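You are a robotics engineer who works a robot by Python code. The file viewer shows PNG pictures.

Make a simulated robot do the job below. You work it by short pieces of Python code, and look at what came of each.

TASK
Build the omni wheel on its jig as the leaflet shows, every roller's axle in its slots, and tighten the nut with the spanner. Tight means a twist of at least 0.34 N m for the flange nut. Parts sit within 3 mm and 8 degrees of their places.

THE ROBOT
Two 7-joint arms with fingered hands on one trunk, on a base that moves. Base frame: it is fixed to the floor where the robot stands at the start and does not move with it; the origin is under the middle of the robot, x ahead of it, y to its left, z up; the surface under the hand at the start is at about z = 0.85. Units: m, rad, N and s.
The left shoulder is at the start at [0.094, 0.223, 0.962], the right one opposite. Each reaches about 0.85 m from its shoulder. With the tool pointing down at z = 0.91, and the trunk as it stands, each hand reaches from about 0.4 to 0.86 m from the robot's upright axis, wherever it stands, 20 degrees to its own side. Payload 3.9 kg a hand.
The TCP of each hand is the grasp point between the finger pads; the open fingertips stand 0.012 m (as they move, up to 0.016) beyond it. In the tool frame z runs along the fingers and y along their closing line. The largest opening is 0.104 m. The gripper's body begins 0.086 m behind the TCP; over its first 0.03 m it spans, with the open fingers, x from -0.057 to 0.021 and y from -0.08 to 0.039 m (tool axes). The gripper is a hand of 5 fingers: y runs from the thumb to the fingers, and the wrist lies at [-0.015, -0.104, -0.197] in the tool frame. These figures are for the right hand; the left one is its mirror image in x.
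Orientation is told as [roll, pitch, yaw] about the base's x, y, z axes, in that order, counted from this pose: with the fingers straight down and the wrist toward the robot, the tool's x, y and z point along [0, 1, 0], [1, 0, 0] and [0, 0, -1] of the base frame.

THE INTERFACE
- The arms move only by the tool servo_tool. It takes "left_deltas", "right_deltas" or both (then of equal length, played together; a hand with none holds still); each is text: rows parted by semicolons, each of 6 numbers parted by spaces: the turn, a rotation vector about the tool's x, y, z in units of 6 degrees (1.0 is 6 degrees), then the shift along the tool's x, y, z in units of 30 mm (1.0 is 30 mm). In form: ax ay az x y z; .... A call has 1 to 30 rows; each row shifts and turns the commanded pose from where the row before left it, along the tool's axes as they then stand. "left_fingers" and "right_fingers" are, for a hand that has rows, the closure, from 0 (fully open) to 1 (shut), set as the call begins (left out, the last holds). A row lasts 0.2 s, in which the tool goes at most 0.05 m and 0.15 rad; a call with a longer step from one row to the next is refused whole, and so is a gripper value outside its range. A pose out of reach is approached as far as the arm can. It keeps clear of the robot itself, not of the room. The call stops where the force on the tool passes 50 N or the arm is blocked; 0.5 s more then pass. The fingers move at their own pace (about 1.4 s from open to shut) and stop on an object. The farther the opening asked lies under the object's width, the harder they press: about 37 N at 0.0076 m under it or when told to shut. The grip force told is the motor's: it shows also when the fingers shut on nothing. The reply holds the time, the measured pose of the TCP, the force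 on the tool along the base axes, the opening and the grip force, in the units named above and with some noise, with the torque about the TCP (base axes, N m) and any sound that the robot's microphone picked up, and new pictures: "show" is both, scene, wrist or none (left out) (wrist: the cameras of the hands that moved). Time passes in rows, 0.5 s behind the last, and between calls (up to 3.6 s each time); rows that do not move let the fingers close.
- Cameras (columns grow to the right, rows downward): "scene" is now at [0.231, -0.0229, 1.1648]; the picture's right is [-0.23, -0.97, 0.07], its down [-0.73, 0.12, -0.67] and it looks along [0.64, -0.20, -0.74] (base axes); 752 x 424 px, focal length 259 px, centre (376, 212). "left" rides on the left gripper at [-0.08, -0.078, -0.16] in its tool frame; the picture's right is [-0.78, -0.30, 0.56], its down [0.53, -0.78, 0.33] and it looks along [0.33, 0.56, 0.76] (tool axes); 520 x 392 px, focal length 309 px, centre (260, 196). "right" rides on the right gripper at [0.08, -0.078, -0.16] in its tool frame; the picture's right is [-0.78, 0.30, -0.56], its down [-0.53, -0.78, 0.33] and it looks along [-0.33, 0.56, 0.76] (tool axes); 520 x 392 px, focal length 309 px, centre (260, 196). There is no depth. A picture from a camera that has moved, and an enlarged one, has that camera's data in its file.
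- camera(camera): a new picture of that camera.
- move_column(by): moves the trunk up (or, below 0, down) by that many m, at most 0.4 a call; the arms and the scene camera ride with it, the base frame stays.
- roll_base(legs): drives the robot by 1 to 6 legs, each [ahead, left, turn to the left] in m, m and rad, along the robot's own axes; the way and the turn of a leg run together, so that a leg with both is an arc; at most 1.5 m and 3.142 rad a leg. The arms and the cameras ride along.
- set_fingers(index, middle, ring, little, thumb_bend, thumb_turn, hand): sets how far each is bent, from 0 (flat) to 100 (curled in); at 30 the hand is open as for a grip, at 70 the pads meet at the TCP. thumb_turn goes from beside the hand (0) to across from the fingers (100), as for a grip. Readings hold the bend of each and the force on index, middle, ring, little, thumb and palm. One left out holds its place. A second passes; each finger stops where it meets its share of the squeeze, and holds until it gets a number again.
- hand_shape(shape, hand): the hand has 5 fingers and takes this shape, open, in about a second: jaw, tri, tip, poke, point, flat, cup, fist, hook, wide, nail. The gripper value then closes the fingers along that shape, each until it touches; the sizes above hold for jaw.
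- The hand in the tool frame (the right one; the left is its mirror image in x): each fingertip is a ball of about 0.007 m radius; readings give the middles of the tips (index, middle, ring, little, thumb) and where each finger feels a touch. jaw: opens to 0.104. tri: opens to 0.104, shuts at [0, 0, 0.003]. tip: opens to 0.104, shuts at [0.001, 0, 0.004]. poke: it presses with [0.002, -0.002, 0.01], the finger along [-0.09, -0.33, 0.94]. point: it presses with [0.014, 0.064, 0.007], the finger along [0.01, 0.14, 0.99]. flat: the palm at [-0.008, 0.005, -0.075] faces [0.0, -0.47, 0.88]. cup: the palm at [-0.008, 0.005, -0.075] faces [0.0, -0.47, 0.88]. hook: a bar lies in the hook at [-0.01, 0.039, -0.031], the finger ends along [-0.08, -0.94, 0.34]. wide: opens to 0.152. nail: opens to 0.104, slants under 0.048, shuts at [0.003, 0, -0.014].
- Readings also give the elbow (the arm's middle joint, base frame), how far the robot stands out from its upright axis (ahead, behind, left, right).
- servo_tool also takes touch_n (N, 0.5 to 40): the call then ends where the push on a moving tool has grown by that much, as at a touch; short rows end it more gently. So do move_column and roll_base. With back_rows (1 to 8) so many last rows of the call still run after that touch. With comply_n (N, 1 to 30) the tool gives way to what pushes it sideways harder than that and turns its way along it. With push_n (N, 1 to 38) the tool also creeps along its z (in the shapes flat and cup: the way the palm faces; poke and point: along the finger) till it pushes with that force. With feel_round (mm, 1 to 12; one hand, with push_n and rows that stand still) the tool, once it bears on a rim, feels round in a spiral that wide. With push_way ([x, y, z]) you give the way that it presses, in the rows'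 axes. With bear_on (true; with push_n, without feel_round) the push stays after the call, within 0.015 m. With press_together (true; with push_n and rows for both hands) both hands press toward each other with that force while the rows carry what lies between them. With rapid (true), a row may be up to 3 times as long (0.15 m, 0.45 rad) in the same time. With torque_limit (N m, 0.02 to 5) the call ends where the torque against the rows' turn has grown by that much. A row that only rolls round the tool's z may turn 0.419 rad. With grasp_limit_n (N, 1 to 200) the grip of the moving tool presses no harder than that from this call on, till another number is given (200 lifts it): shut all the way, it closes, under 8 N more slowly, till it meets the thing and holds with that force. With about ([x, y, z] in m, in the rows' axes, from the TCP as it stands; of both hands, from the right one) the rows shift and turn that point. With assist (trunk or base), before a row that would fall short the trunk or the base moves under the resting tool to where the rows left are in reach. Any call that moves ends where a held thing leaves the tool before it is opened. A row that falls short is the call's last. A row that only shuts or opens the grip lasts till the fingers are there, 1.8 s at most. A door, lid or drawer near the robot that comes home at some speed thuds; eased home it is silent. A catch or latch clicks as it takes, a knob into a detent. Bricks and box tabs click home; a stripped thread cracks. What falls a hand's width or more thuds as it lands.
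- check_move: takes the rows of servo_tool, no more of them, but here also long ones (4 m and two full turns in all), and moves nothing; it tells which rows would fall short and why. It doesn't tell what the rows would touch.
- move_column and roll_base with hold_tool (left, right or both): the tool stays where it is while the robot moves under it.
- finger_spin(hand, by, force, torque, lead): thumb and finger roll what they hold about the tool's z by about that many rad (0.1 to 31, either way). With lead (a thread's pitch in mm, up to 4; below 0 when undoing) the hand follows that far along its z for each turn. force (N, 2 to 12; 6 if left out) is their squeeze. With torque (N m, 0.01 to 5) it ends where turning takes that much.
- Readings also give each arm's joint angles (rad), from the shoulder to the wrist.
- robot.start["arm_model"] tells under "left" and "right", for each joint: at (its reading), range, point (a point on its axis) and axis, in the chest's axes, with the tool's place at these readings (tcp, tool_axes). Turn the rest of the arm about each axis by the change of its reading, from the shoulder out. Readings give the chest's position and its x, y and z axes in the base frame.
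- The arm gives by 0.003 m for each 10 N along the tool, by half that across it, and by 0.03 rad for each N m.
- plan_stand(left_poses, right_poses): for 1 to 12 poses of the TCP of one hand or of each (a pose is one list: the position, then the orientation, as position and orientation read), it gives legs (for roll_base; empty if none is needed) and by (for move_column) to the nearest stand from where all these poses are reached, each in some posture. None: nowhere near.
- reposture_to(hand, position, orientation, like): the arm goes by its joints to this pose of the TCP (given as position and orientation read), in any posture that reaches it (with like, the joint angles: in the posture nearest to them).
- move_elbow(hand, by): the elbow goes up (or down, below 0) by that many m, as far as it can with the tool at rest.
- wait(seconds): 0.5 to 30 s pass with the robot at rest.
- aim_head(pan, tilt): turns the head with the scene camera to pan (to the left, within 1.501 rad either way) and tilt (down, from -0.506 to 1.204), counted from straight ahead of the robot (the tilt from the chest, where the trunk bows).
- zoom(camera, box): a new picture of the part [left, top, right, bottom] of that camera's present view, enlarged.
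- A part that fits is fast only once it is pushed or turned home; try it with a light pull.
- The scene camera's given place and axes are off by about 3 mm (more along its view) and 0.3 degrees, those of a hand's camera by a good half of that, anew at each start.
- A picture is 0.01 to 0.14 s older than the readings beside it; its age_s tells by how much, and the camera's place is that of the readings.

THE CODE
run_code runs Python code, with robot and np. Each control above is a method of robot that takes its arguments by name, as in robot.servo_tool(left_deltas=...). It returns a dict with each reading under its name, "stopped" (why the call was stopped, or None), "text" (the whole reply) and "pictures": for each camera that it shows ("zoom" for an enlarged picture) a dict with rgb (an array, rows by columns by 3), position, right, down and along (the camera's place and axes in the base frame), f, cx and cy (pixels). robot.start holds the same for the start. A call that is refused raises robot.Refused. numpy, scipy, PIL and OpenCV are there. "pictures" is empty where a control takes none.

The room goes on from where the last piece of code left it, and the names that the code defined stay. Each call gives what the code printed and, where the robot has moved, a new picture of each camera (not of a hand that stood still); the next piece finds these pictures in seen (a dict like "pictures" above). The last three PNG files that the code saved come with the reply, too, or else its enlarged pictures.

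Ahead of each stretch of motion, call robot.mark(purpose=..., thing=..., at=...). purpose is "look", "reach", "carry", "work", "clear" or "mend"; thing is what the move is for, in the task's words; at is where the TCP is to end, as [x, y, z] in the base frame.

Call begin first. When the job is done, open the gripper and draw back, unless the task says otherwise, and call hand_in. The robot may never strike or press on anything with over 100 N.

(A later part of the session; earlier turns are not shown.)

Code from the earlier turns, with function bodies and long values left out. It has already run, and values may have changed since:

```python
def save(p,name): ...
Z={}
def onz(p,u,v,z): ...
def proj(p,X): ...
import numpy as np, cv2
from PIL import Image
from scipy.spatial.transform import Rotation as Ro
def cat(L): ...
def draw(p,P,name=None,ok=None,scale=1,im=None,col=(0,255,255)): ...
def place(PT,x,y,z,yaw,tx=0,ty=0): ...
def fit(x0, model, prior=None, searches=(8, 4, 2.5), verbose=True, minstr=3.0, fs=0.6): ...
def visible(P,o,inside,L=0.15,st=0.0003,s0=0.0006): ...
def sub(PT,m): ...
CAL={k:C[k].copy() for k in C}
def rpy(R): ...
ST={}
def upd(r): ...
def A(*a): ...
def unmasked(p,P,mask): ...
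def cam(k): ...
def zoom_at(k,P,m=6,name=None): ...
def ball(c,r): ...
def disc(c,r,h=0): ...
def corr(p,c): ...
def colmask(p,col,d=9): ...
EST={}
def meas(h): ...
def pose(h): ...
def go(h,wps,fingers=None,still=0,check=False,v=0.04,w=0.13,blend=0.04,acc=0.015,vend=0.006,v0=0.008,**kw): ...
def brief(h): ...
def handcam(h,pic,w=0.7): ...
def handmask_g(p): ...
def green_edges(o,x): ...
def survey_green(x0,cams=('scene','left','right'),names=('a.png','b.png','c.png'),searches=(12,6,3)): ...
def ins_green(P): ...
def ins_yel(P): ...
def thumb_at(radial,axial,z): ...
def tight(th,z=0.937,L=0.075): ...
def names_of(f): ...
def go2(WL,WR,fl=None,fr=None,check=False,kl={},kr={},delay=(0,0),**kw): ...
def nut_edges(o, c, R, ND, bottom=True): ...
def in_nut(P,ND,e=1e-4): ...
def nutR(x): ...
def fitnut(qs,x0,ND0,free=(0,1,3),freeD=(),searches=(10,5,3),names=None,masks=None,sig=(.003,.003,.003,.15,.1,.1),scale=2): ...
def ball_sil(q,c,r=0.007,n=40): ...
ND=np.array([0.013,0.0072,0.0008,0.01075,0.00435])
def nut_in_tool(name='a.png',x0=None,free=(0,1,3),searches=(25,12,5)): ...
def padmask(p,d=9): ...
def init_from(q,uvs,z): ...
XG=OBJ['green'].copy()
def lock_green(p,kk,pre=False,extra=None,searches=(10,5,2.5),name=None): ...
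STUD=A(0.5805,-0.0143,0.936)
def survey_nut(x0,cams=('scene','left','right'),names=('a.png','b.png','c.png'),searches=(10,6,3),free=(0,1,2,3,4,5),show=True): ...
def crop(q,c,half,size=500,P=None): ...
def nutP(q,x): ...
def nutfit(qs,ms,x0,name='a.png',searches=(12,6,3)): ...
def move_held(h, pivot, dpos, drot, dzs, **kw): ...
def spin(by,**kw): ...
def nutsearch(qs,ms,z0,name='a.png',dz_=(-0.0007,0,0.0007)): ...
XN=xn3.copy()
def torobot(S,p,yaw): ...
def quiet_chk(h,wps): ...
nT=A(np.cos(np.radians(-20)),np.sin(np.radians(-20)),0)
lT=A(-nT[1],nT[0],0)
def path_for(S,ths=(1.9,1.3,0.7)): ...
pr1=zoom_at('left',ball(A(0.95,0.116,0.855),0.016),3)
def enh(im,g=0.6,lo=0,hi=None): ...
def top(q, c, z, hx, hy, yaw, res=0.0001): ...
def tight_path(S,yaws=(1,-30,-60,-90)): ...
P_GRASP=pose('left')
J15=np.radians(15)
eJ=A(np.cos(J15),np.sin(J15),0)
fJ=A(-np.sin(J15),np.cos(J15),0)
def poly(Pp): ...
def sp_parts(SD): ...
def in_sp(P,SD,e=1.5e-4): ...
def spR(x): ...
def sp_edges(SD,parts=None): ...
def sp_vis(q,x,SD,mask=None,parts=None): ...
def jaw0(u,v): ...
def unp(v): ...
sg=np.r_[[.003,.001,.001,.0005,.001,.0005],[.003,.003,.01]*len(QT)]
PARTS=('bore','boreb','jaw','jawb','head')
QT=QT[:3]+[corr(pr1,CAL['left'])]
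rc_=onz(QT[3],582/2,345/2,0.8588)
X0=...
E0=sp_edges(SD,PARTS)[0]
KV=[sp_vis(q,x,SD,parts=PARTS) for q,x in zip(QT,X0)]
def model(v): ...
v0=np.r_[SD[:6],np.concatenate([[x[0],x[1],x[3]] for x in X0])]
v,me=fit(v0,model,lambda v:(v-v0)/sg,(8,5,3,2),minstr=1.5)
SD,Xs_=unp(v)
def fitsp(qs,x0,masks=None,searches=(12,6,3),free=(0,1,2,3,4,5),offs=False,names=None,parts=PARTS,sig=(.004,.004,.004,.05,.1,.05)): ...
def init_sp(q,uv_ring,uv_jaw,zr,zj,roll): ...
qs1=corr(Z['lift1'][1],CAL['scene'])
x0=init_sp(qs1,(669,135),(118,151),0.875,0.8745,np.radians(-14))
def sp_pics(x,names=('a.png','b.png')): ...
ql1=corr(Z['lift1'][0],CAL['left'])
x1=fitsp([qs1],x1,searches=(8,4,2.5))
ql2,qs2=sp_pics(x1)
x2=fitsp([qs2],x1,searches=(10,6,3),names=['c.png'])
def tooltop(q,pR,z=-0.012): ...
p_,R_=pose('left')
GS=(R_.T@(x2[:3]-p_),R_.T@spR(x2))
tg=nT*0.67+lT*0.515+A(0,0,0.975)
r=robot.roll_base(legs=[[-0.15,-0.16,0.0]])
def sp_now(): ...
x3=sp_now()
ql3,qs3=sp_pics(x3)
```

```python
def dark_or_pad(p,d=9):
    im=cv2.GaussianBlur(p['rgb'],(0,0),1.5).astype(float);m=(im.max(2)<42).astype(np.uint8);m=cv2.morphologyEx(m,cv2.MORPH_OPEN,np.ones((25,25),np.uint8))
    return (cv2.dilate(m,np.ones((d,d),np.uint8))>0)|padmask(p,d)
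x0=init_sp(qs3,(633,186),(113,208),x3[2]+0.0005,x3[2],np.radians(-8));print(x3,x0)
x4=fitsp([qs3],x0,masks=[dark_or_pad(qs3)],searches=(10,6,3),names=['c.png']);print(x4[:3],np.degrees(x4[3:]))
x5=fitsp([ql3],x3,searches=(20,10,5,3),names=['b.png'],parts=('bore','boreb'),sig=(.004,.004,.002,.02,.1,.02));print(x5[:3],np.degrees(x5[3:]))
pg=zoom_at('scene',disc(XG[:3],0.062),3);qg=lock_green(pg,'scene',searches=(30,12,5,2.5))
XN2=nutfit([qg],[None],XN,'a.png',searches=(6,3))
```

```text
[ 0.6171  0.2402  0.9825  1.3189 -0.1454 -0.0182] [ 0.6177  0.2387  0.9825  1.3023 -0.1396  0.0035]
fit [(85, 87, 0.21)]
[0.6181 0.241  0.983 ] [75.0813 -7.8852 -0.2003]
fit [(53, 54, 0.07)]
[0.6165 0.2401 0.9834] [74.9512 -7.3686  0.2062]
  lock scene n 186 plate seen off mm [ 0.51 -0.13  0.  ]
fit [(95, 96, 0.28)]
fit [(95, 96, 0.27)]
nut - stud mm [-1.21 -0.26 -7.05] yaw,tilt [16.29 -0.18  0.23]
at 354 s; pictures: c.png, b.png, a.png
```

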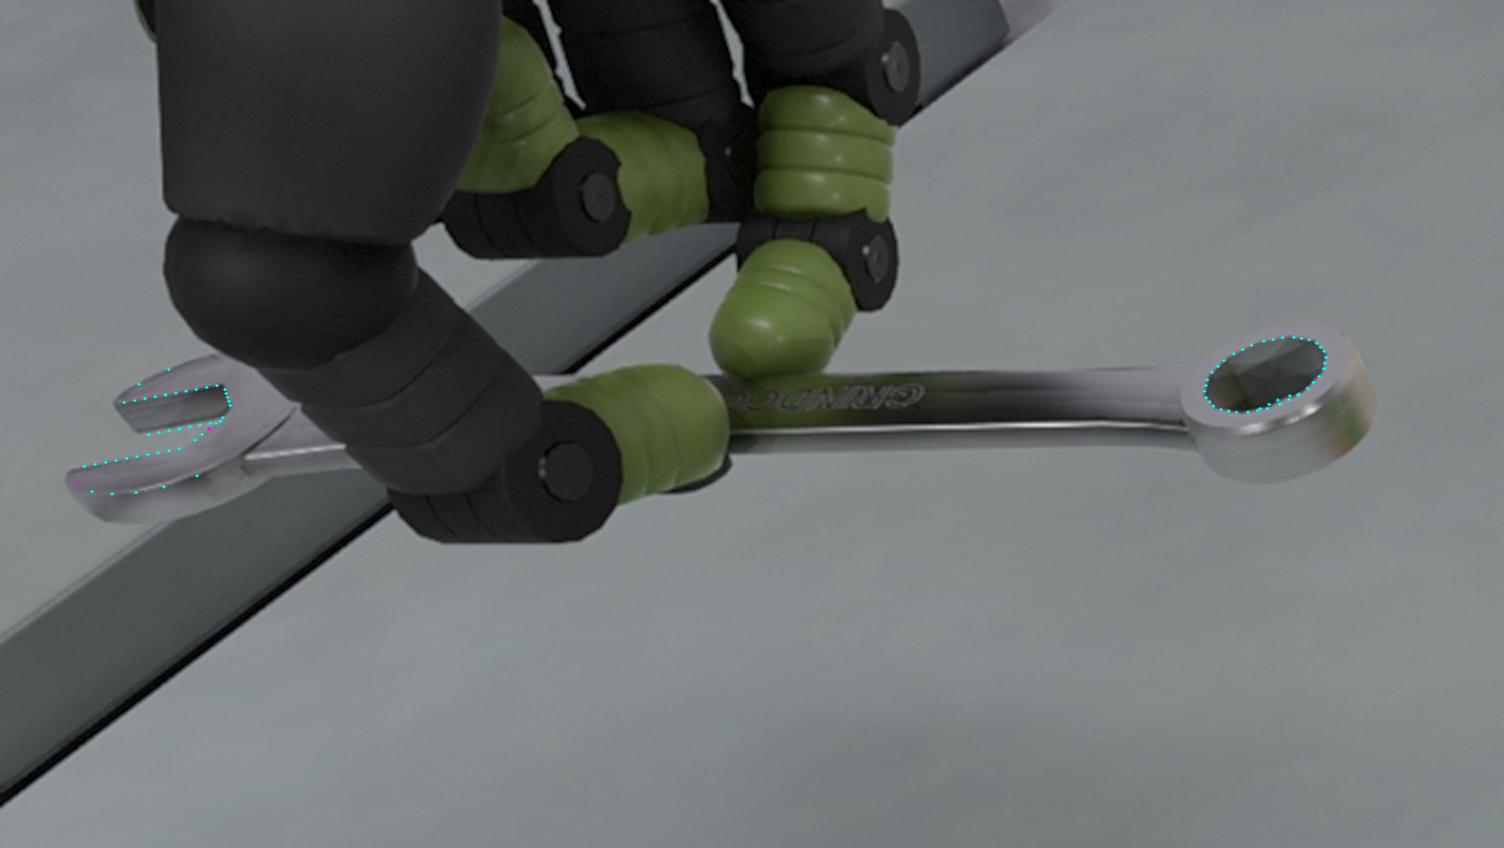

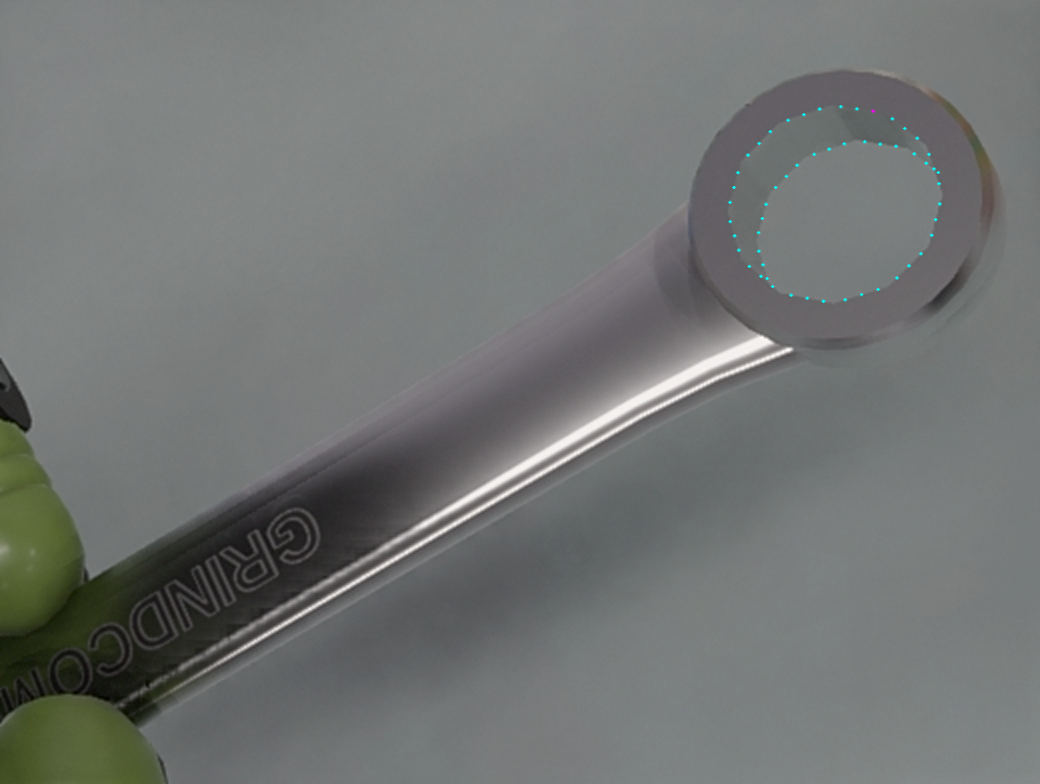

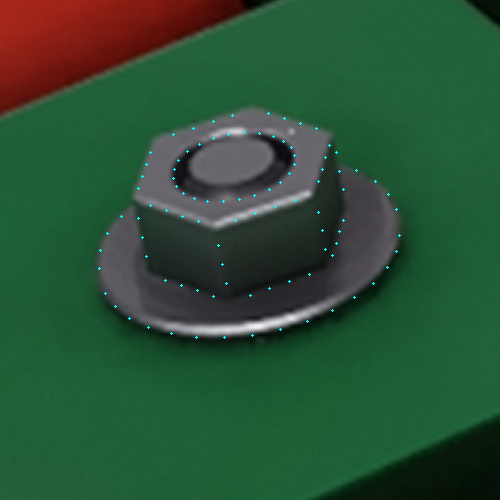

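```python
x6=x4.copy();x6[3:]=np.radians([75.03,-7.6,0.0]);x6[:3]=(x4[:3]*2+x5[:3])/3
p_,R_=pose('left');GS=(R_.T@(x6[:3]-p_),R_.T@spR(x6))
NC=A(0.58045,-0.0145,0.9324);NY=np.radians(16.25)
def sp_target(back,up=0,ny=None):
    ny=NY if ny is None else ny;jd=ny+np.pi/2;e=A(np.cos(jd),np.sin(jd),0)
    return np.r_[NC-e*(0.0043+back)+A(0,0,up),jd-J15,0,0]
def tool_sp(x):
    R=spR(x)@GS[1].T;return x[:3]-R@GS[0],R
hp_,hR=tool_sp(sp_target(0.021,0.003));print(hp_,rpy(hR))
W=[(hp_+A(0.002,0.03,0.045),hR),(hp_+A(0,-0.001,0.02),hR),(hp_,hR)]
print(quiet_chk('left',W))
r=go('left',W,v=0.035,acc=0.01,blend=0.02);print(ST['left_elbow'])
x7=sp_now()
pz_=zoom_at('scene',np.vstack([disc(XG[:3],0.06),ball(x7[:3]+spR(x7)@A(-SD[0],0,0),0.016)]),3,'a.png')
```

```text
[ 0.59   -0.1071  0.9261] [-0.0014  0.1336  0.011 ]
every row is in reach
left t 357.9 pos [ 0.5895 -0.1058  0.926 ] ori [0.001 0.132 0.007] F [ 0.1 -0.4  0. ] T [0.02 0.01 0.02] w 0.0055 gf 5.1 ff [5.3 0.  0.  0.  8.2 0. ] stop None
    ['left_touch: [[-0.0023, 0.0042, -0.01], -, -, -, [-0.0018, -0.0089, -0.0083]]']
    rows 12 read off mm [-0.5  1.3 -0.1] deg [ 0.14 -0.09 -0.25]
[0.4585, 0.1978, 1.0517]
at 358 s; pictures: scene, left, a.png
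```

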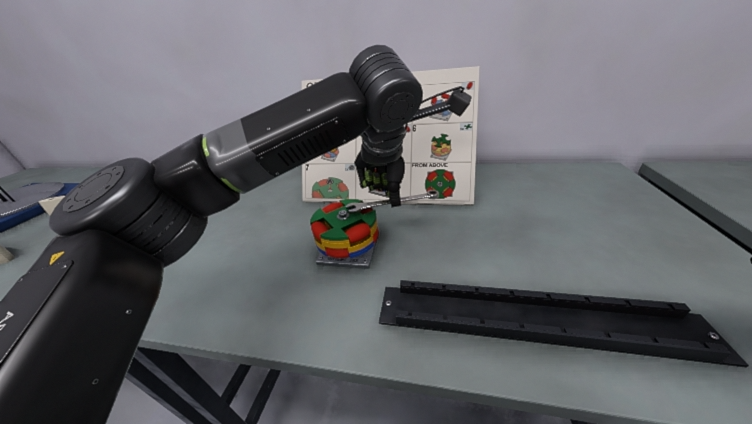

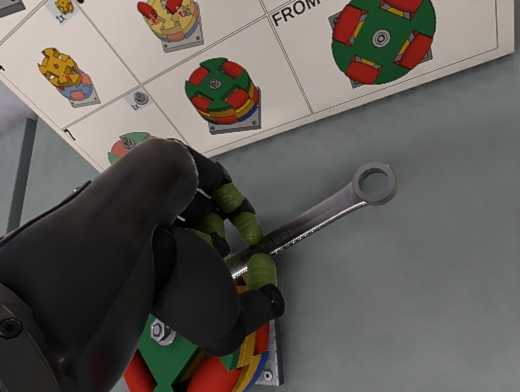

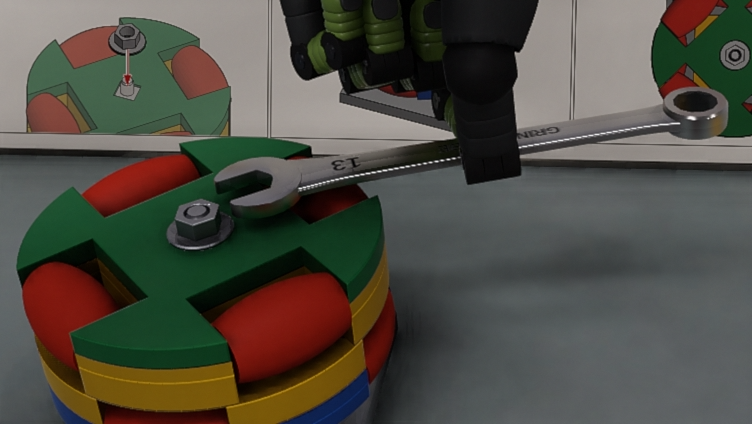

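```python
def samepose(p,q):
    o=dict(p)
    for a in ('position','right','down','along'):o[a]=np.array(q[a])
    return o
def relock(q0,x):
    q=dict(q0);Rr=Ro.from_rotvec(x[3:]).as_matrix();q['position']=q0['position']+x[:3]
    for a in ('right','down','along'):q[a]=Rr@np.array(q0[a])
    return q
def survey_sp(x0,xn,searches=(14,7,3),nutparts=True,names=('a.png','b.png','c.png')):
    R=spR(x0);rc=x0[:3]+R@A(-SD[0],0,0)
    s1=corr(zoom_at('scene',disc(XG[:3],0.062),3),CAL['scene'])
    s2=samepose(zoom_at('scene',np.vstack([ball(x0[:3],0.03),ball(STUD,0.02)]),3),s1)
    s3=samepose(zoom_at('scene',ball(rc,0.03),3),s1)
    l1=corr(handcam('left',zoom_at('left',ball(STUD-A(0,0,0.005),0.045),3)),CAL['left'])
    l2=samepose(zoom_at('left',ball(rc,0.025),3),l1)
    return dict(s1=s1,s2=s2,s3=s3,l1=l1,l2=l2)
PS=survey_sp(x7,XN)
def overlay(q,x,xn,name):
    P_=np.vstack([nutP(q,xn),x[:3]+sp_edges(SD,PARTS)[0][sp_vis(q,x,SD,parts=PARTS)]@spR(x).T]);draw(q,P_,name,scale=2)
overlay(PS['s2'],x7,XN,'a.png');overlay(PS['l1'],x7,XN,'b.png');overlay(PS['s3'],x7,XN,'c.png')
```

```text
at 358 s; pictures: a.png, b.png, c.png
```

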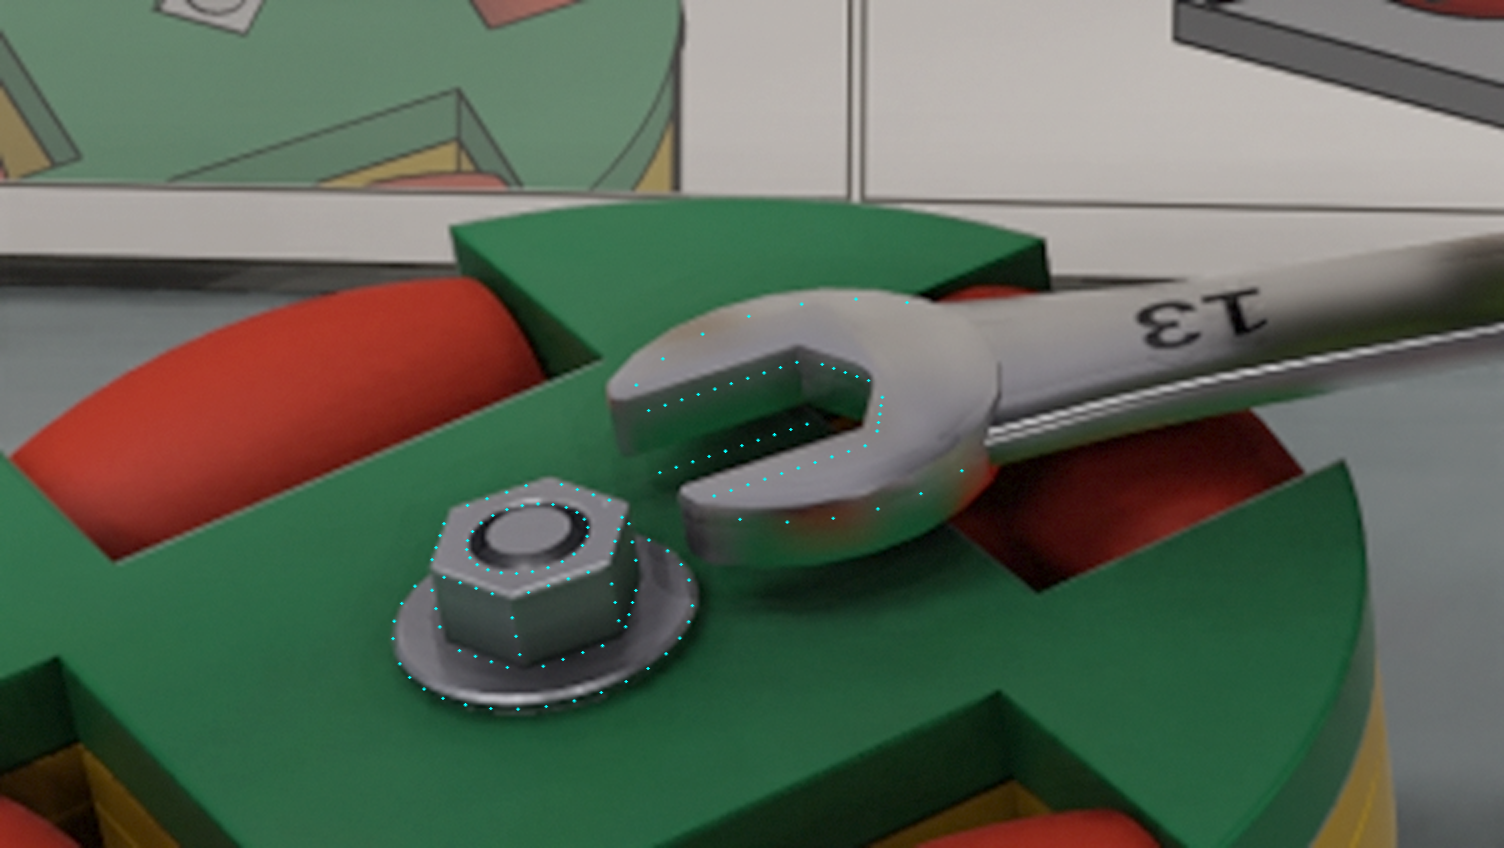

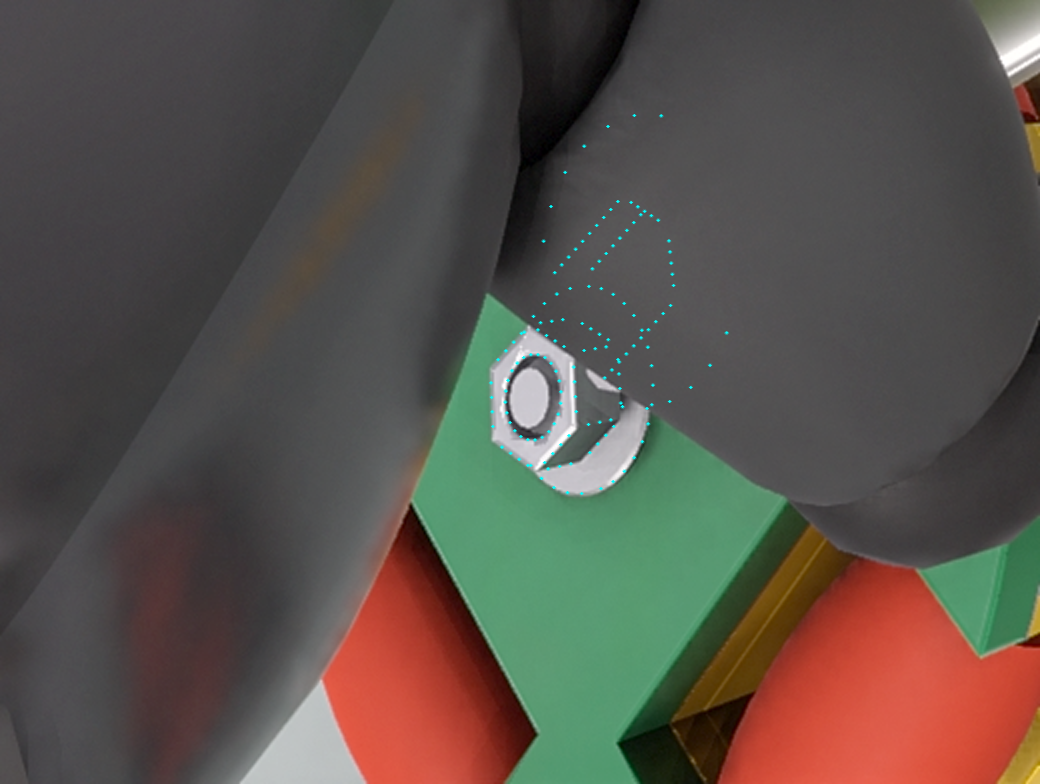

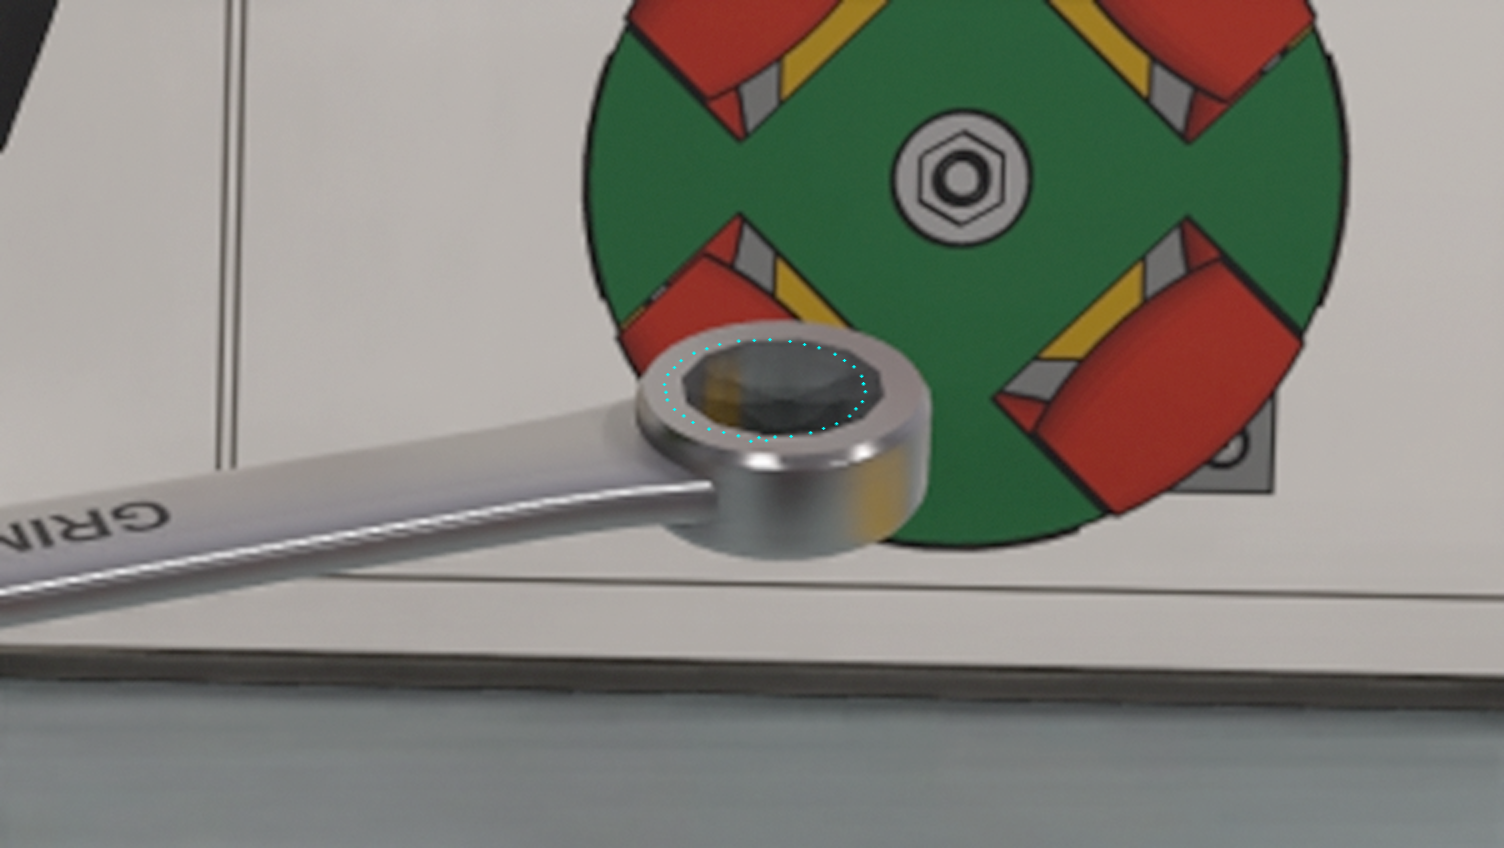

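```python
def handle_sil(o,x,w,xs):
    R=spR(x);C=x[:3]+np.outer(xs,R[:,0]);n=np.cross(R[:,0],C-o);n/=np.linalg.norm(n,axis=1)[:,None];ww=(w[0]+w[1]*(xs+0.1))[:,None]
    return np.vstack([C+n*ww,C-n*ww]),np.tile(R[:,0],(2*len(xs),1))
def greymask(p,thr=105,d=7):
    im=cv2.GaussianBlur(p['rgb'],(0,0),1.2).astype(float);mx=im.max(2);mn=im.min(2);m=((mx-mn<0.2*mx)&(mx<thr)).astype(np.uint8)
    return cv2.dilate(cv2.morphologyEx(m,cv2.MORPH_OPEN,np.ones((41,41),np.uint8)),np.ones((d,d),np.uint8))>0
def jointfit(PS,x0,xn,searches=(14,8,4,2.5),names=('a.png','b.png','c.png'),nutfree=False,show=('s2','l1','l2'),jaw_left=False):
    E=sp_edges(SD,PARTS);x0=np.array(x0);Rs0=spR(x0)
    insp=lambda P:in_sp((P-x0[:3])@Rs0,SD);Rn0=nutR(xn);innut=lambda P:in_nut((P-xn[:3])@Rn0,ND)
    fixed={};nutK={};spK={}
    for k,q in PS.items():
        if k in ('s1','l1'):
            G_=green_edges(q['position'],XG);G_=sub(G_,np.hypot(G_[0][:,0],G_[0][:,1])>0.015);Pw=place(G_,*XG)
            m=~colmask(q,'green',15)|(greymask(q,d=13) if k=='l1' else handmask_g(q))
            ok=unmasked(q,Pw[0],m)&visible(Pw[0],q['position'],insp,L=0.05);fixed[k]=(Pw[0][ok],Pw[1][ok])
        if k in ('s2','l1'):
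            En=nut_edges(q['position'],xn[:3],Rn0,ND,bottom=False);Pw=xn[:3]+En[0]@Rn0.T
            ok=visible(Pw,q['position'],lambda P:innut(P)|insp(P),L=0.04,st=0.0002,s0=0.0004)
            if k=='l1':ok&=unmasked(q,Pw,greymask(q))
            nutK[k]=(En[0][ok],En[1][ok])
        if k in ('s2','s3','l2') or (k=='l1' and jaw_left):
            ok=sp_vis(q,x0,SD,greymask(q) if k=='l1' else None,PARTS)&visible(x0[:3]+E[0]@Rs0.T,q['position'],innut,L=0.03)
            if k=='l2':ok&=E[0][:,0]<-0.1
            spK[k]=ok
    xs=np.linspace(-0.120,-0.088,14)
    def unp(v): xn_=np.array(xn);xn_[3]+=v[20];return v[:6],{k:relock(q,v[6:12] if k[0]=='s' else v[12:18]) for k,q in PS.items()},v[18:20],xn_
    def model(v):
        x,Q,w,xn_=unp(v);R=spR(x);Rn=nutR(xn_);out=[]
        for k,q in Q.items():
            L=[]
            if k in fixed:L.append(fixed[k])
            if k in nutK:L.append((xn_[:3]+nutK[k][0]@Rn.T,nutK[k][1]@Rn.T))
            if k in spK:L.append((x[:3]+E[0][spK[k]]@R.T,E[1][spK[k]]@R.T))
            if k=='l3':L.append(handle_sil(q['position'],x,w,xs))
            out.append((q,)+tuple(cat(L)))
        return out
    v0=np.r_[x0,np.zeros(12),0.0066,0.012,0];sg=np.r_[[.003]*3,.02,.05,.02,[.0015]*3,[.003]*3,[.0015]*3,[.004]*3,.001,.02,0.3 if nutfree else 0.003]
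    v,me=fit(v0,model,lambda v:(v-v0)/sg,searches,minstr=1.5)
    x,Q,w,xn_=unp(v);M=model(v);keys=list(Q)
    for k,nm in zip(show,names): i=keys.index(k);draw(M[i][0],M[i][1],nm,me[i][2],2)
    jd=x[3]+J15;e=A(np.cos(jd),np.sin(jd),0);f=A(-e[1],e[0],0);d=NC-x[:3]
    print('nut in the jaw frame: along %.2f  sideways %.2f  head above its place %.2f | jaw-hex angle %.2f roll %.2f pitch %.2f | nut yaw %.2f'%(d@e*1000,d@f*1000,-d[2]*1000,(np.degrees(jd-xn_[3])-90+30)%60-30,*np.degrees(x[4:]),np.degrees(xn_[3])),' w',w.round(4))
    return x,xn_,Q
def more(PS,x0):
    R=spR(x0);PS['l3']=samepose(zoom_at('left',np.vstack([ball(x0[:3]+R@A(-0.122,0,0),0.009),ball(x0[:3]+R@A(-0.086,0,0),0.009)]),3),PS['l1']);return PS
XN=np.r_[0.58045,-0.0145,0.92825,np.radians(16.25),0,0]
x7b=x7.copy();x7b[1]-=0.0006;x7b[2]+=0.0006
PS=more(PS,x7b)
x8,xn8,Q8=jointfit(PS,x7b,XN,show=('s2','l1','l3'))
x8,xn8,Q8=jointfit(Q8,x8,XN,show=('s2','l1','l3'),searches=(5,3))
```

```text
fit [(177, 177, 0.34), (115, 133, 0.47), (38, 38, 0.29), (88, 89, 0.34), (51, 54, 0.33), (28, 28, 0.13)]
nut in the jaw frame: along 27.33  sideways 5.22  head above its place 1.60 | jaw-hex angle -1.88 roll 0.47 pitch 0.44 | nut yaw 16.19  w [0.0061 0.0054]
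fit [(176, 178, 0.35), (119, 133, 0.48), (38, 38, 0.29), (88, 89, 0.34), (54, 55, 0.38), (28, 28, 0.16)]
nut in the jaw frame: along 27.36  sideways 5.25  head above its place 1.59 | jaw-hex angle -1.88 roll 0.45 pitch 0.45 | nut yaw 16.20  w [0.0061 0.0053]
at 358 s; pictures: a.png, b.png, c.png
```

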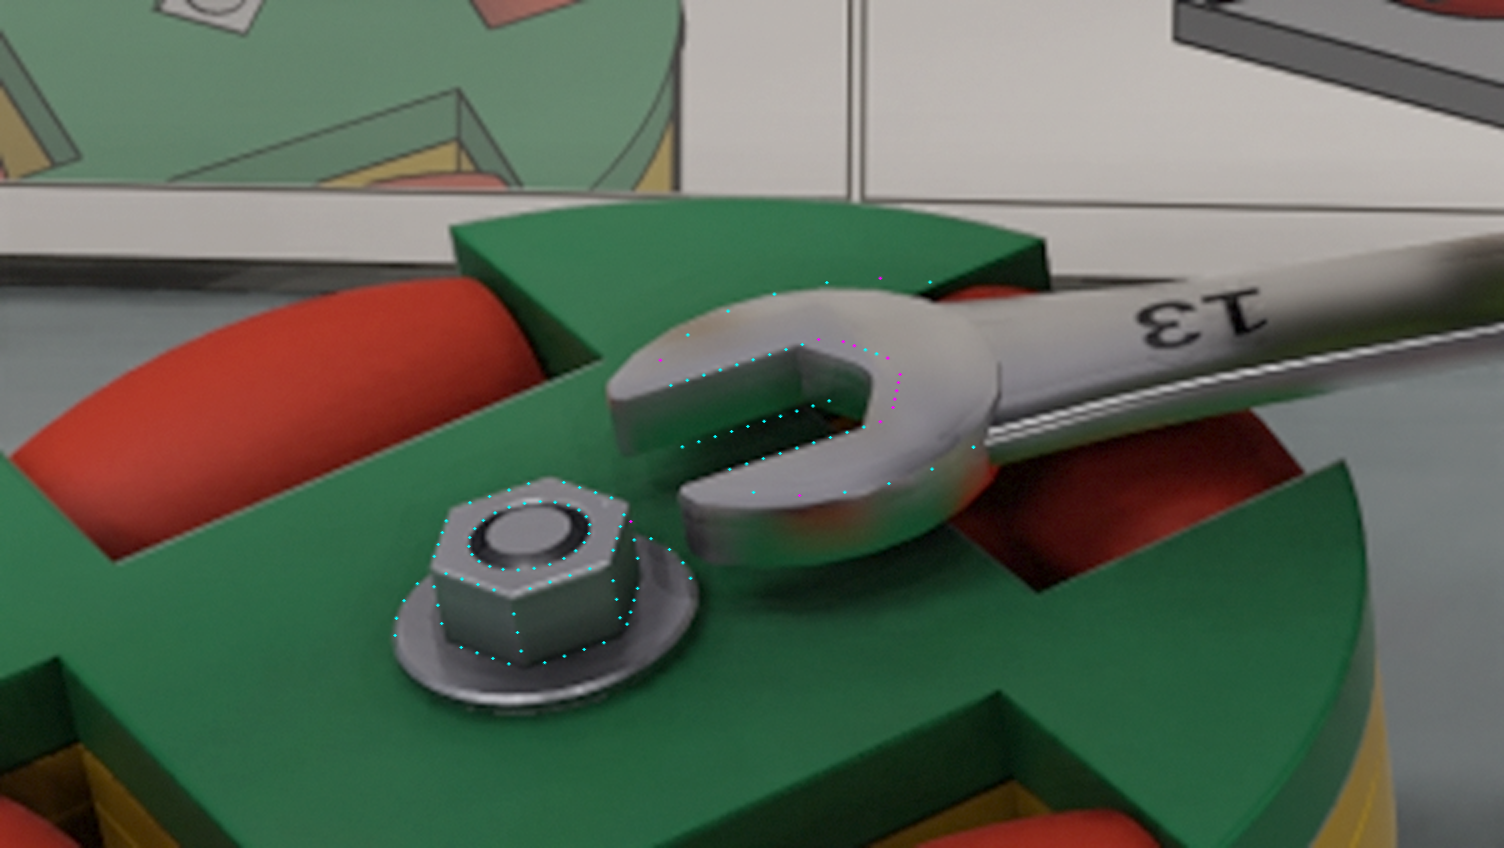

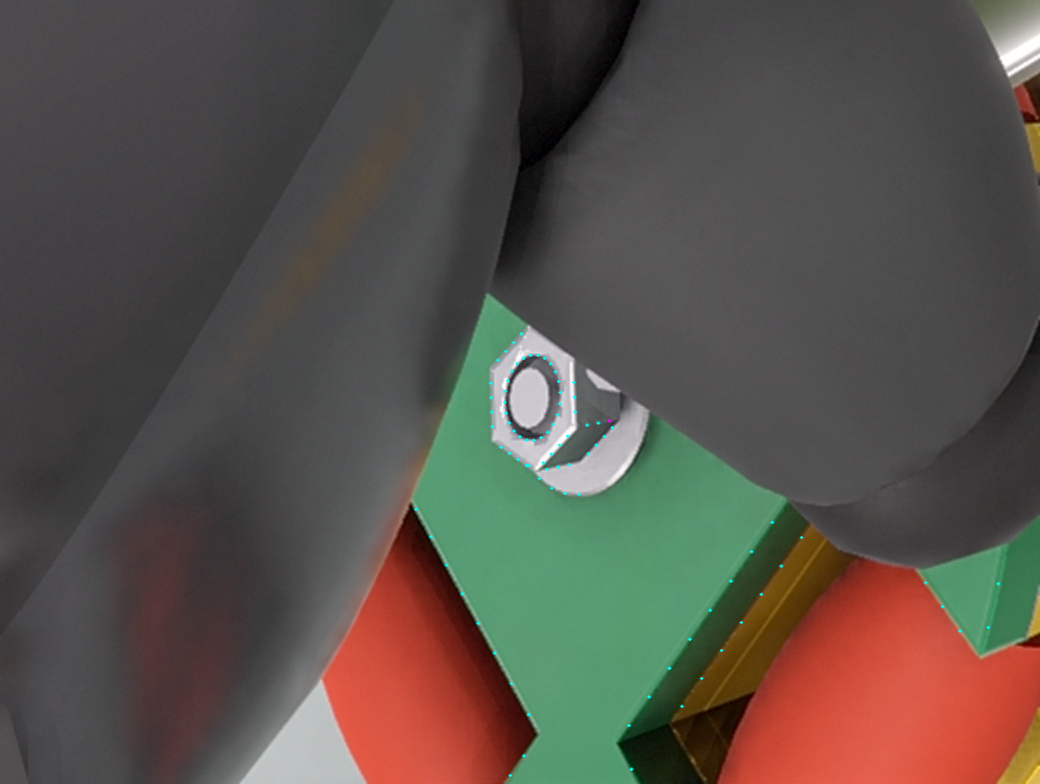

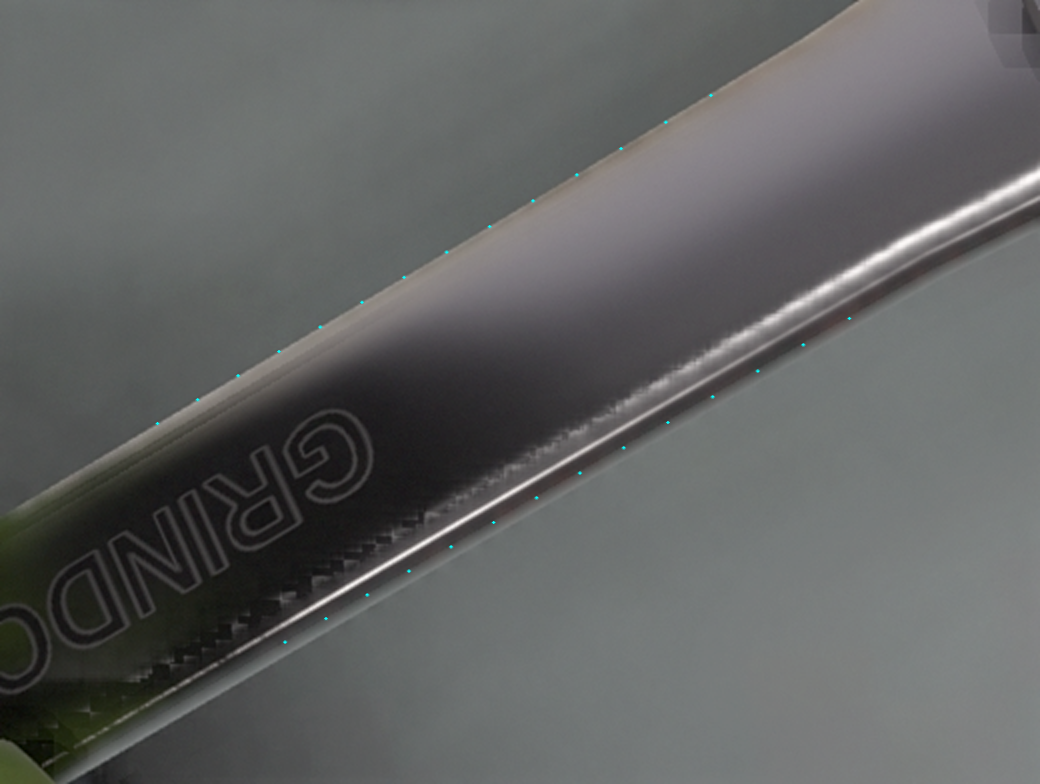

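```python
P2=('bore','jaw','head')
SD[1]=0.0044;SD[2]=0.0027
QT3=QT[:3];X0=[np.r_[x[:2]+0.0015*(x[:2]-q['position'][:2])/np.linalg.norm(x[:2]-q['position'][:2])*1.5,0.8529,x[3],0,0.0117] for x,q in zip(Xs_[:3],QT3)]
SD[0]=0.1465
E0=sp_edges(SD,P2)[0];KV=[sp_vis(q,x,SD,parts=P2) for q,x in zip(QT3,X0)];KV[1]&=~((E0[:,0]>-0.002)&(E0[:,1]>0.004))
def unp2(v):
    SDv=SD.copy();SDv[[0,3,5]]=v[:3];return SDv,[np.r_[v[3+3*i:5+3*i],0.8502+SDv[2],v[5+3*i],0,(SDv[1]-SDv[2])/SDv[0]] for i in range(3)]
def model(v):
    SDv,Xs2=unp2(v);E=sp_edges(SDv,P2);return [(q,x[:3]+E[0][k]@spR(x).T,E[1][k]@spR(x).T) for q,x,k in zip(QT3,Xs2,KV)]
v0=np.r_[SD[[0,3,5]],np.concatenate([[x[0],x[1],x[3]] for x in X0])];sg2=np.r_[.003,.0005,.0005,[.003,.003,.02]*3]
v,me=fit(v0,model,lambda v:(v-v0)/sg2,(10,6,3,2),minstr=1.5)
SD,Xs2=unp2(v);print(SD*1000);[print(x[:3],np.degrees(x[3])) for x in Xs2];XS_HOME=Xs2[2].copy()
tip_=x7[:3]+spR(x7)@(eJ*0.012+fJ*0.007+A(0,0,0.0027))
PS['l4']=samepose(zoom_at('left',ball((tip_+STUD)/2-A(0,0,0.002),0.016),3),PS['l1'])
im=PS['l4']['rgb'];Image.fromarray(im).resize((1040,784),Image.BICUBIC).save('a.png')
del PS['l3']
```

```text
fit [(79, 79, 0.18), (58, 65, 0.15), (79, 79, 0.12)]
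[146.8712   4.4      2.7      6.7206  10.5      7.4358   1.9   ]
[0.9866 0.2548 0.8529] 74.50482591107145
[0.9879 0.2555 0.8529] 74.23428622066086
[0.9871 0.2556 0.8529] 74.61636099076505
at 358 s; pictures: a.png
```

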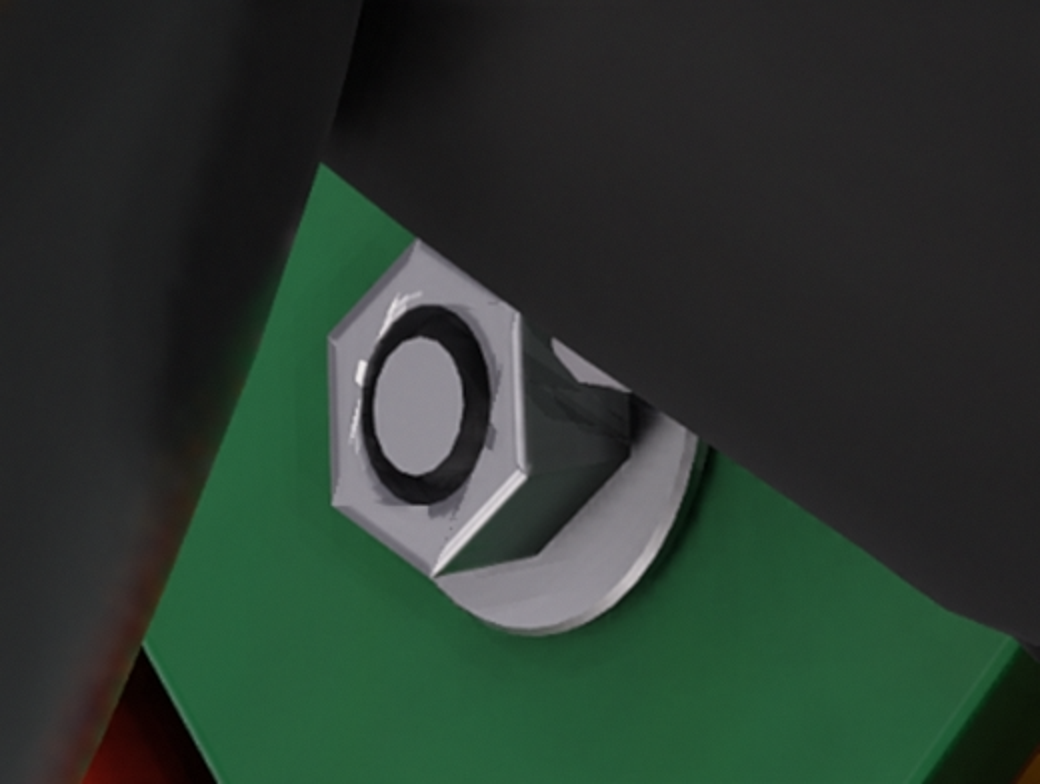

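```python
def jointfit(PS,x0,xn,searches=(14,8,4,2.5),names=('a.png','b.png','c.png'),nutfree=False,show=('s2','l4','s3'),pts=(),xprior=None):
    E=sp_edges(SD,PARTS);x0=np.array(x0);Rs0=spR(x0)
    insp=lambda P:in_sp((P-x0[:3])@Rs0,SD);Rn0=nutR(xn);innut=lambda P:in_nut((P-xn[:3])@Rn0,ND)
    fixed={};nutK={};spK={}
    for k,q in PS.items():
        if k in ('s1','l1'):
            G_=green_edges(q['position'],XG);G_=sub(G_,np.hypot(G_[0][:,0],G_[0][:,1])>0.015);Pw=place(G_,*XG)
            m=~colmask(q,'green',15)|(greymask(q,d=13) if k=='l1' else handmask_g(q))
            ok=unmasked(q,Pw[0],m)&visible(Pw[0],q['position'],insp,L=0.05);fixed[k]=(Pw[0][ok],Pw[1][ok])
        if k in ('s2','l4'):
            En=nut_edges(q['position'],xn[:3],Rn0,ND,bottom=False);Pw=xn[:3]+En[0]@Rn0.T
            ok=visible(Pw,q['position'],lambda P:innut(P)|insp(P),L=0.04,st=0.0002,s0=0.0004)
            if k=='l4':ok&=unmasked(q,Pw,greymask(q,thr=50))
            nutK[k]=(En[0][ok],En[1][ok])
        if k in ('s2','s3','l2'):
            ok=sp_vis(q,x0,SD,None,PARTS)&visible(x0[:3]+E[0]@Rs0.T,q['position'],innut,L=0.03)
            if k=='l2':ok&=E[0][:,0]<-0.1
            spK[k]=ok
    def unp(v): xn_=np.array(xn);xn_[3]+=v[18];return v[:6],{k:relock(q,v[6:12] if k[0]=='s' else v[12:18]) for k,q in PS.items()},xn_
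    def model(v):
        x,Q,xn_=unp(v);R=spR(x);Rn=nutR(xn_);out=[]
        for k,q in Q.items():
            L=[]
            if k in fixed:L.append(fixed[k])
            if k in nutK:L.append((xn_[:3]+nutK[k][0]@Rn.T,nutK[k][1]@Rn.T))
            if k in spK:L.append((x[:3]+E[0][spK[k]]@R.T,E[1][spK[k]]@R.T))
            out.append((q,)+tuple(cat(L)))
        return out
    v0=np.r_[x0,np.zeros(13),TIP];sg=np.r_[[.003]*3,.02,.05,.02,[.0015]*3,[.003]*3,[.0015]*3,[.004]*3,0.3 if nutfree else 0.003,.0005,.0005,.0005]
    def ptres(v):
        x,Q,_=unp(v);R=spR(x);out=[]
        for k,i,uv in pts:
            P_=(eJ*v[19]+fJ*SD[3] if i==0 else eJ*v[20]+fJ*v[21])+A(0,0,SD[2]);out.append(proj(Q[k],(x[:3]+R@P_)[None])[0]-np.array(uv))
        return np.concatenate(out) if out else np.zeros(0)
    v,me=fit(v0,model,lambda v:np.r_[(v-v0)/sg,ptres(v)/0.35],searches,minstr=1.5)
    x,Q,xn_=unp(v);M=model(v);keys=list(Q)
    for k,nm in zip(show,names): i=keys.index(k);draw(M[i][0],M[i][1],nm,me[i][2],2)
    jd=x[3]+J15;e=A(np.cos(jd),np.sin(jd),0);f=A(-e[1],e[0],0);d=NC-x[:3]
    print('nut in the jaw frame: along %.2f  sideways %.2f  head above its place %.2f | jaw-hex angle %.2f roll %.2f pitch %.2f | nut yaw %.2f'%(d@e*1000,d@f*1000,-d[2]*1000,(np.degrees(jd-xn_[3])-90+30)%60-30,*np.degrees(x[4:]),np.degrees(xn_[3])),'tip',(v[19:]*1000).round(2),'pt res',ptres(v).round(1))
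    return x,xn_,Q
TIP=np.array([0.0137,0.0134,0.0087])
PTS=[('s2',0,(681.5/2-.25,490/2-.25)),('s2',1,(692/2-.25,508/2-.25)),('l4',0,(552/2-.25,348/2-.25)),('l4',1,(580/2-.25,381/2-.25))]
x7b=x7.copy();x7b[1]+=0.0006;x7b[2]+=0.0006
x8,xn8,Q8=jointfit(PS,x7b,XN,pts=PTS)
x8,xn8,Q8=jointfit(PS,x8,XN,pts=PTS,searches=(10,5,3))
_=jointfit(PS,x8,XN,searches=(10,5,3),names=())
```

```text
fit [(176, 177, 0.34), (127, 133, 0.62), (37, 37, 0.54), (31, 31, 0.71), (52, 54, 0.42), (59, 59, 0.24)]
nut in the jaw frame: along 24.58  sideways 2.67  head above its place 2.81 | jaw-hex angle -0.96 roll -0.96 pitch 0.10 | nut yaw 16.17 tip [14.24 13.85  8.86] pt res [-1.   1.3  1.4 -1.2  0.8 -0.7 -1.1  0.6]
fit [(176, 177, 0.33), (131, 133, 0.67), (40, 40, 0.45), (31, 31, 0.68), (54, 55, 0.4), (60, 60, 0.24)]
nut in the jaw frame: along 24.58  sideways 2.68  head above its place 2.86 | jaw-hex angle -0.97 roll -1.19 pitch 0.11 | nut yaw 16.17 tip [14.24 13.86  8.86] pt res [-1.   1.3  1.3 -1.2  0.8 -0.7 -1.1  0.6]
fit [(176, 177, 0.37), (131, 133, 0.51), (38, 40, 0.09), (31, 31, 0.93), (54, 55, 0.21), (60, 60, 0.26)]
nut in the jaw frame: along 24.24  sideways 1.54  head above its place 3.75 | jaw-hex angle -0.68 roll 0.37 pitch -0.16 | nut yaw 16.16 tip [13.7 13.4  8.7] pt res []
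at 358 s; pictures: a.png, b.png, c.png
```

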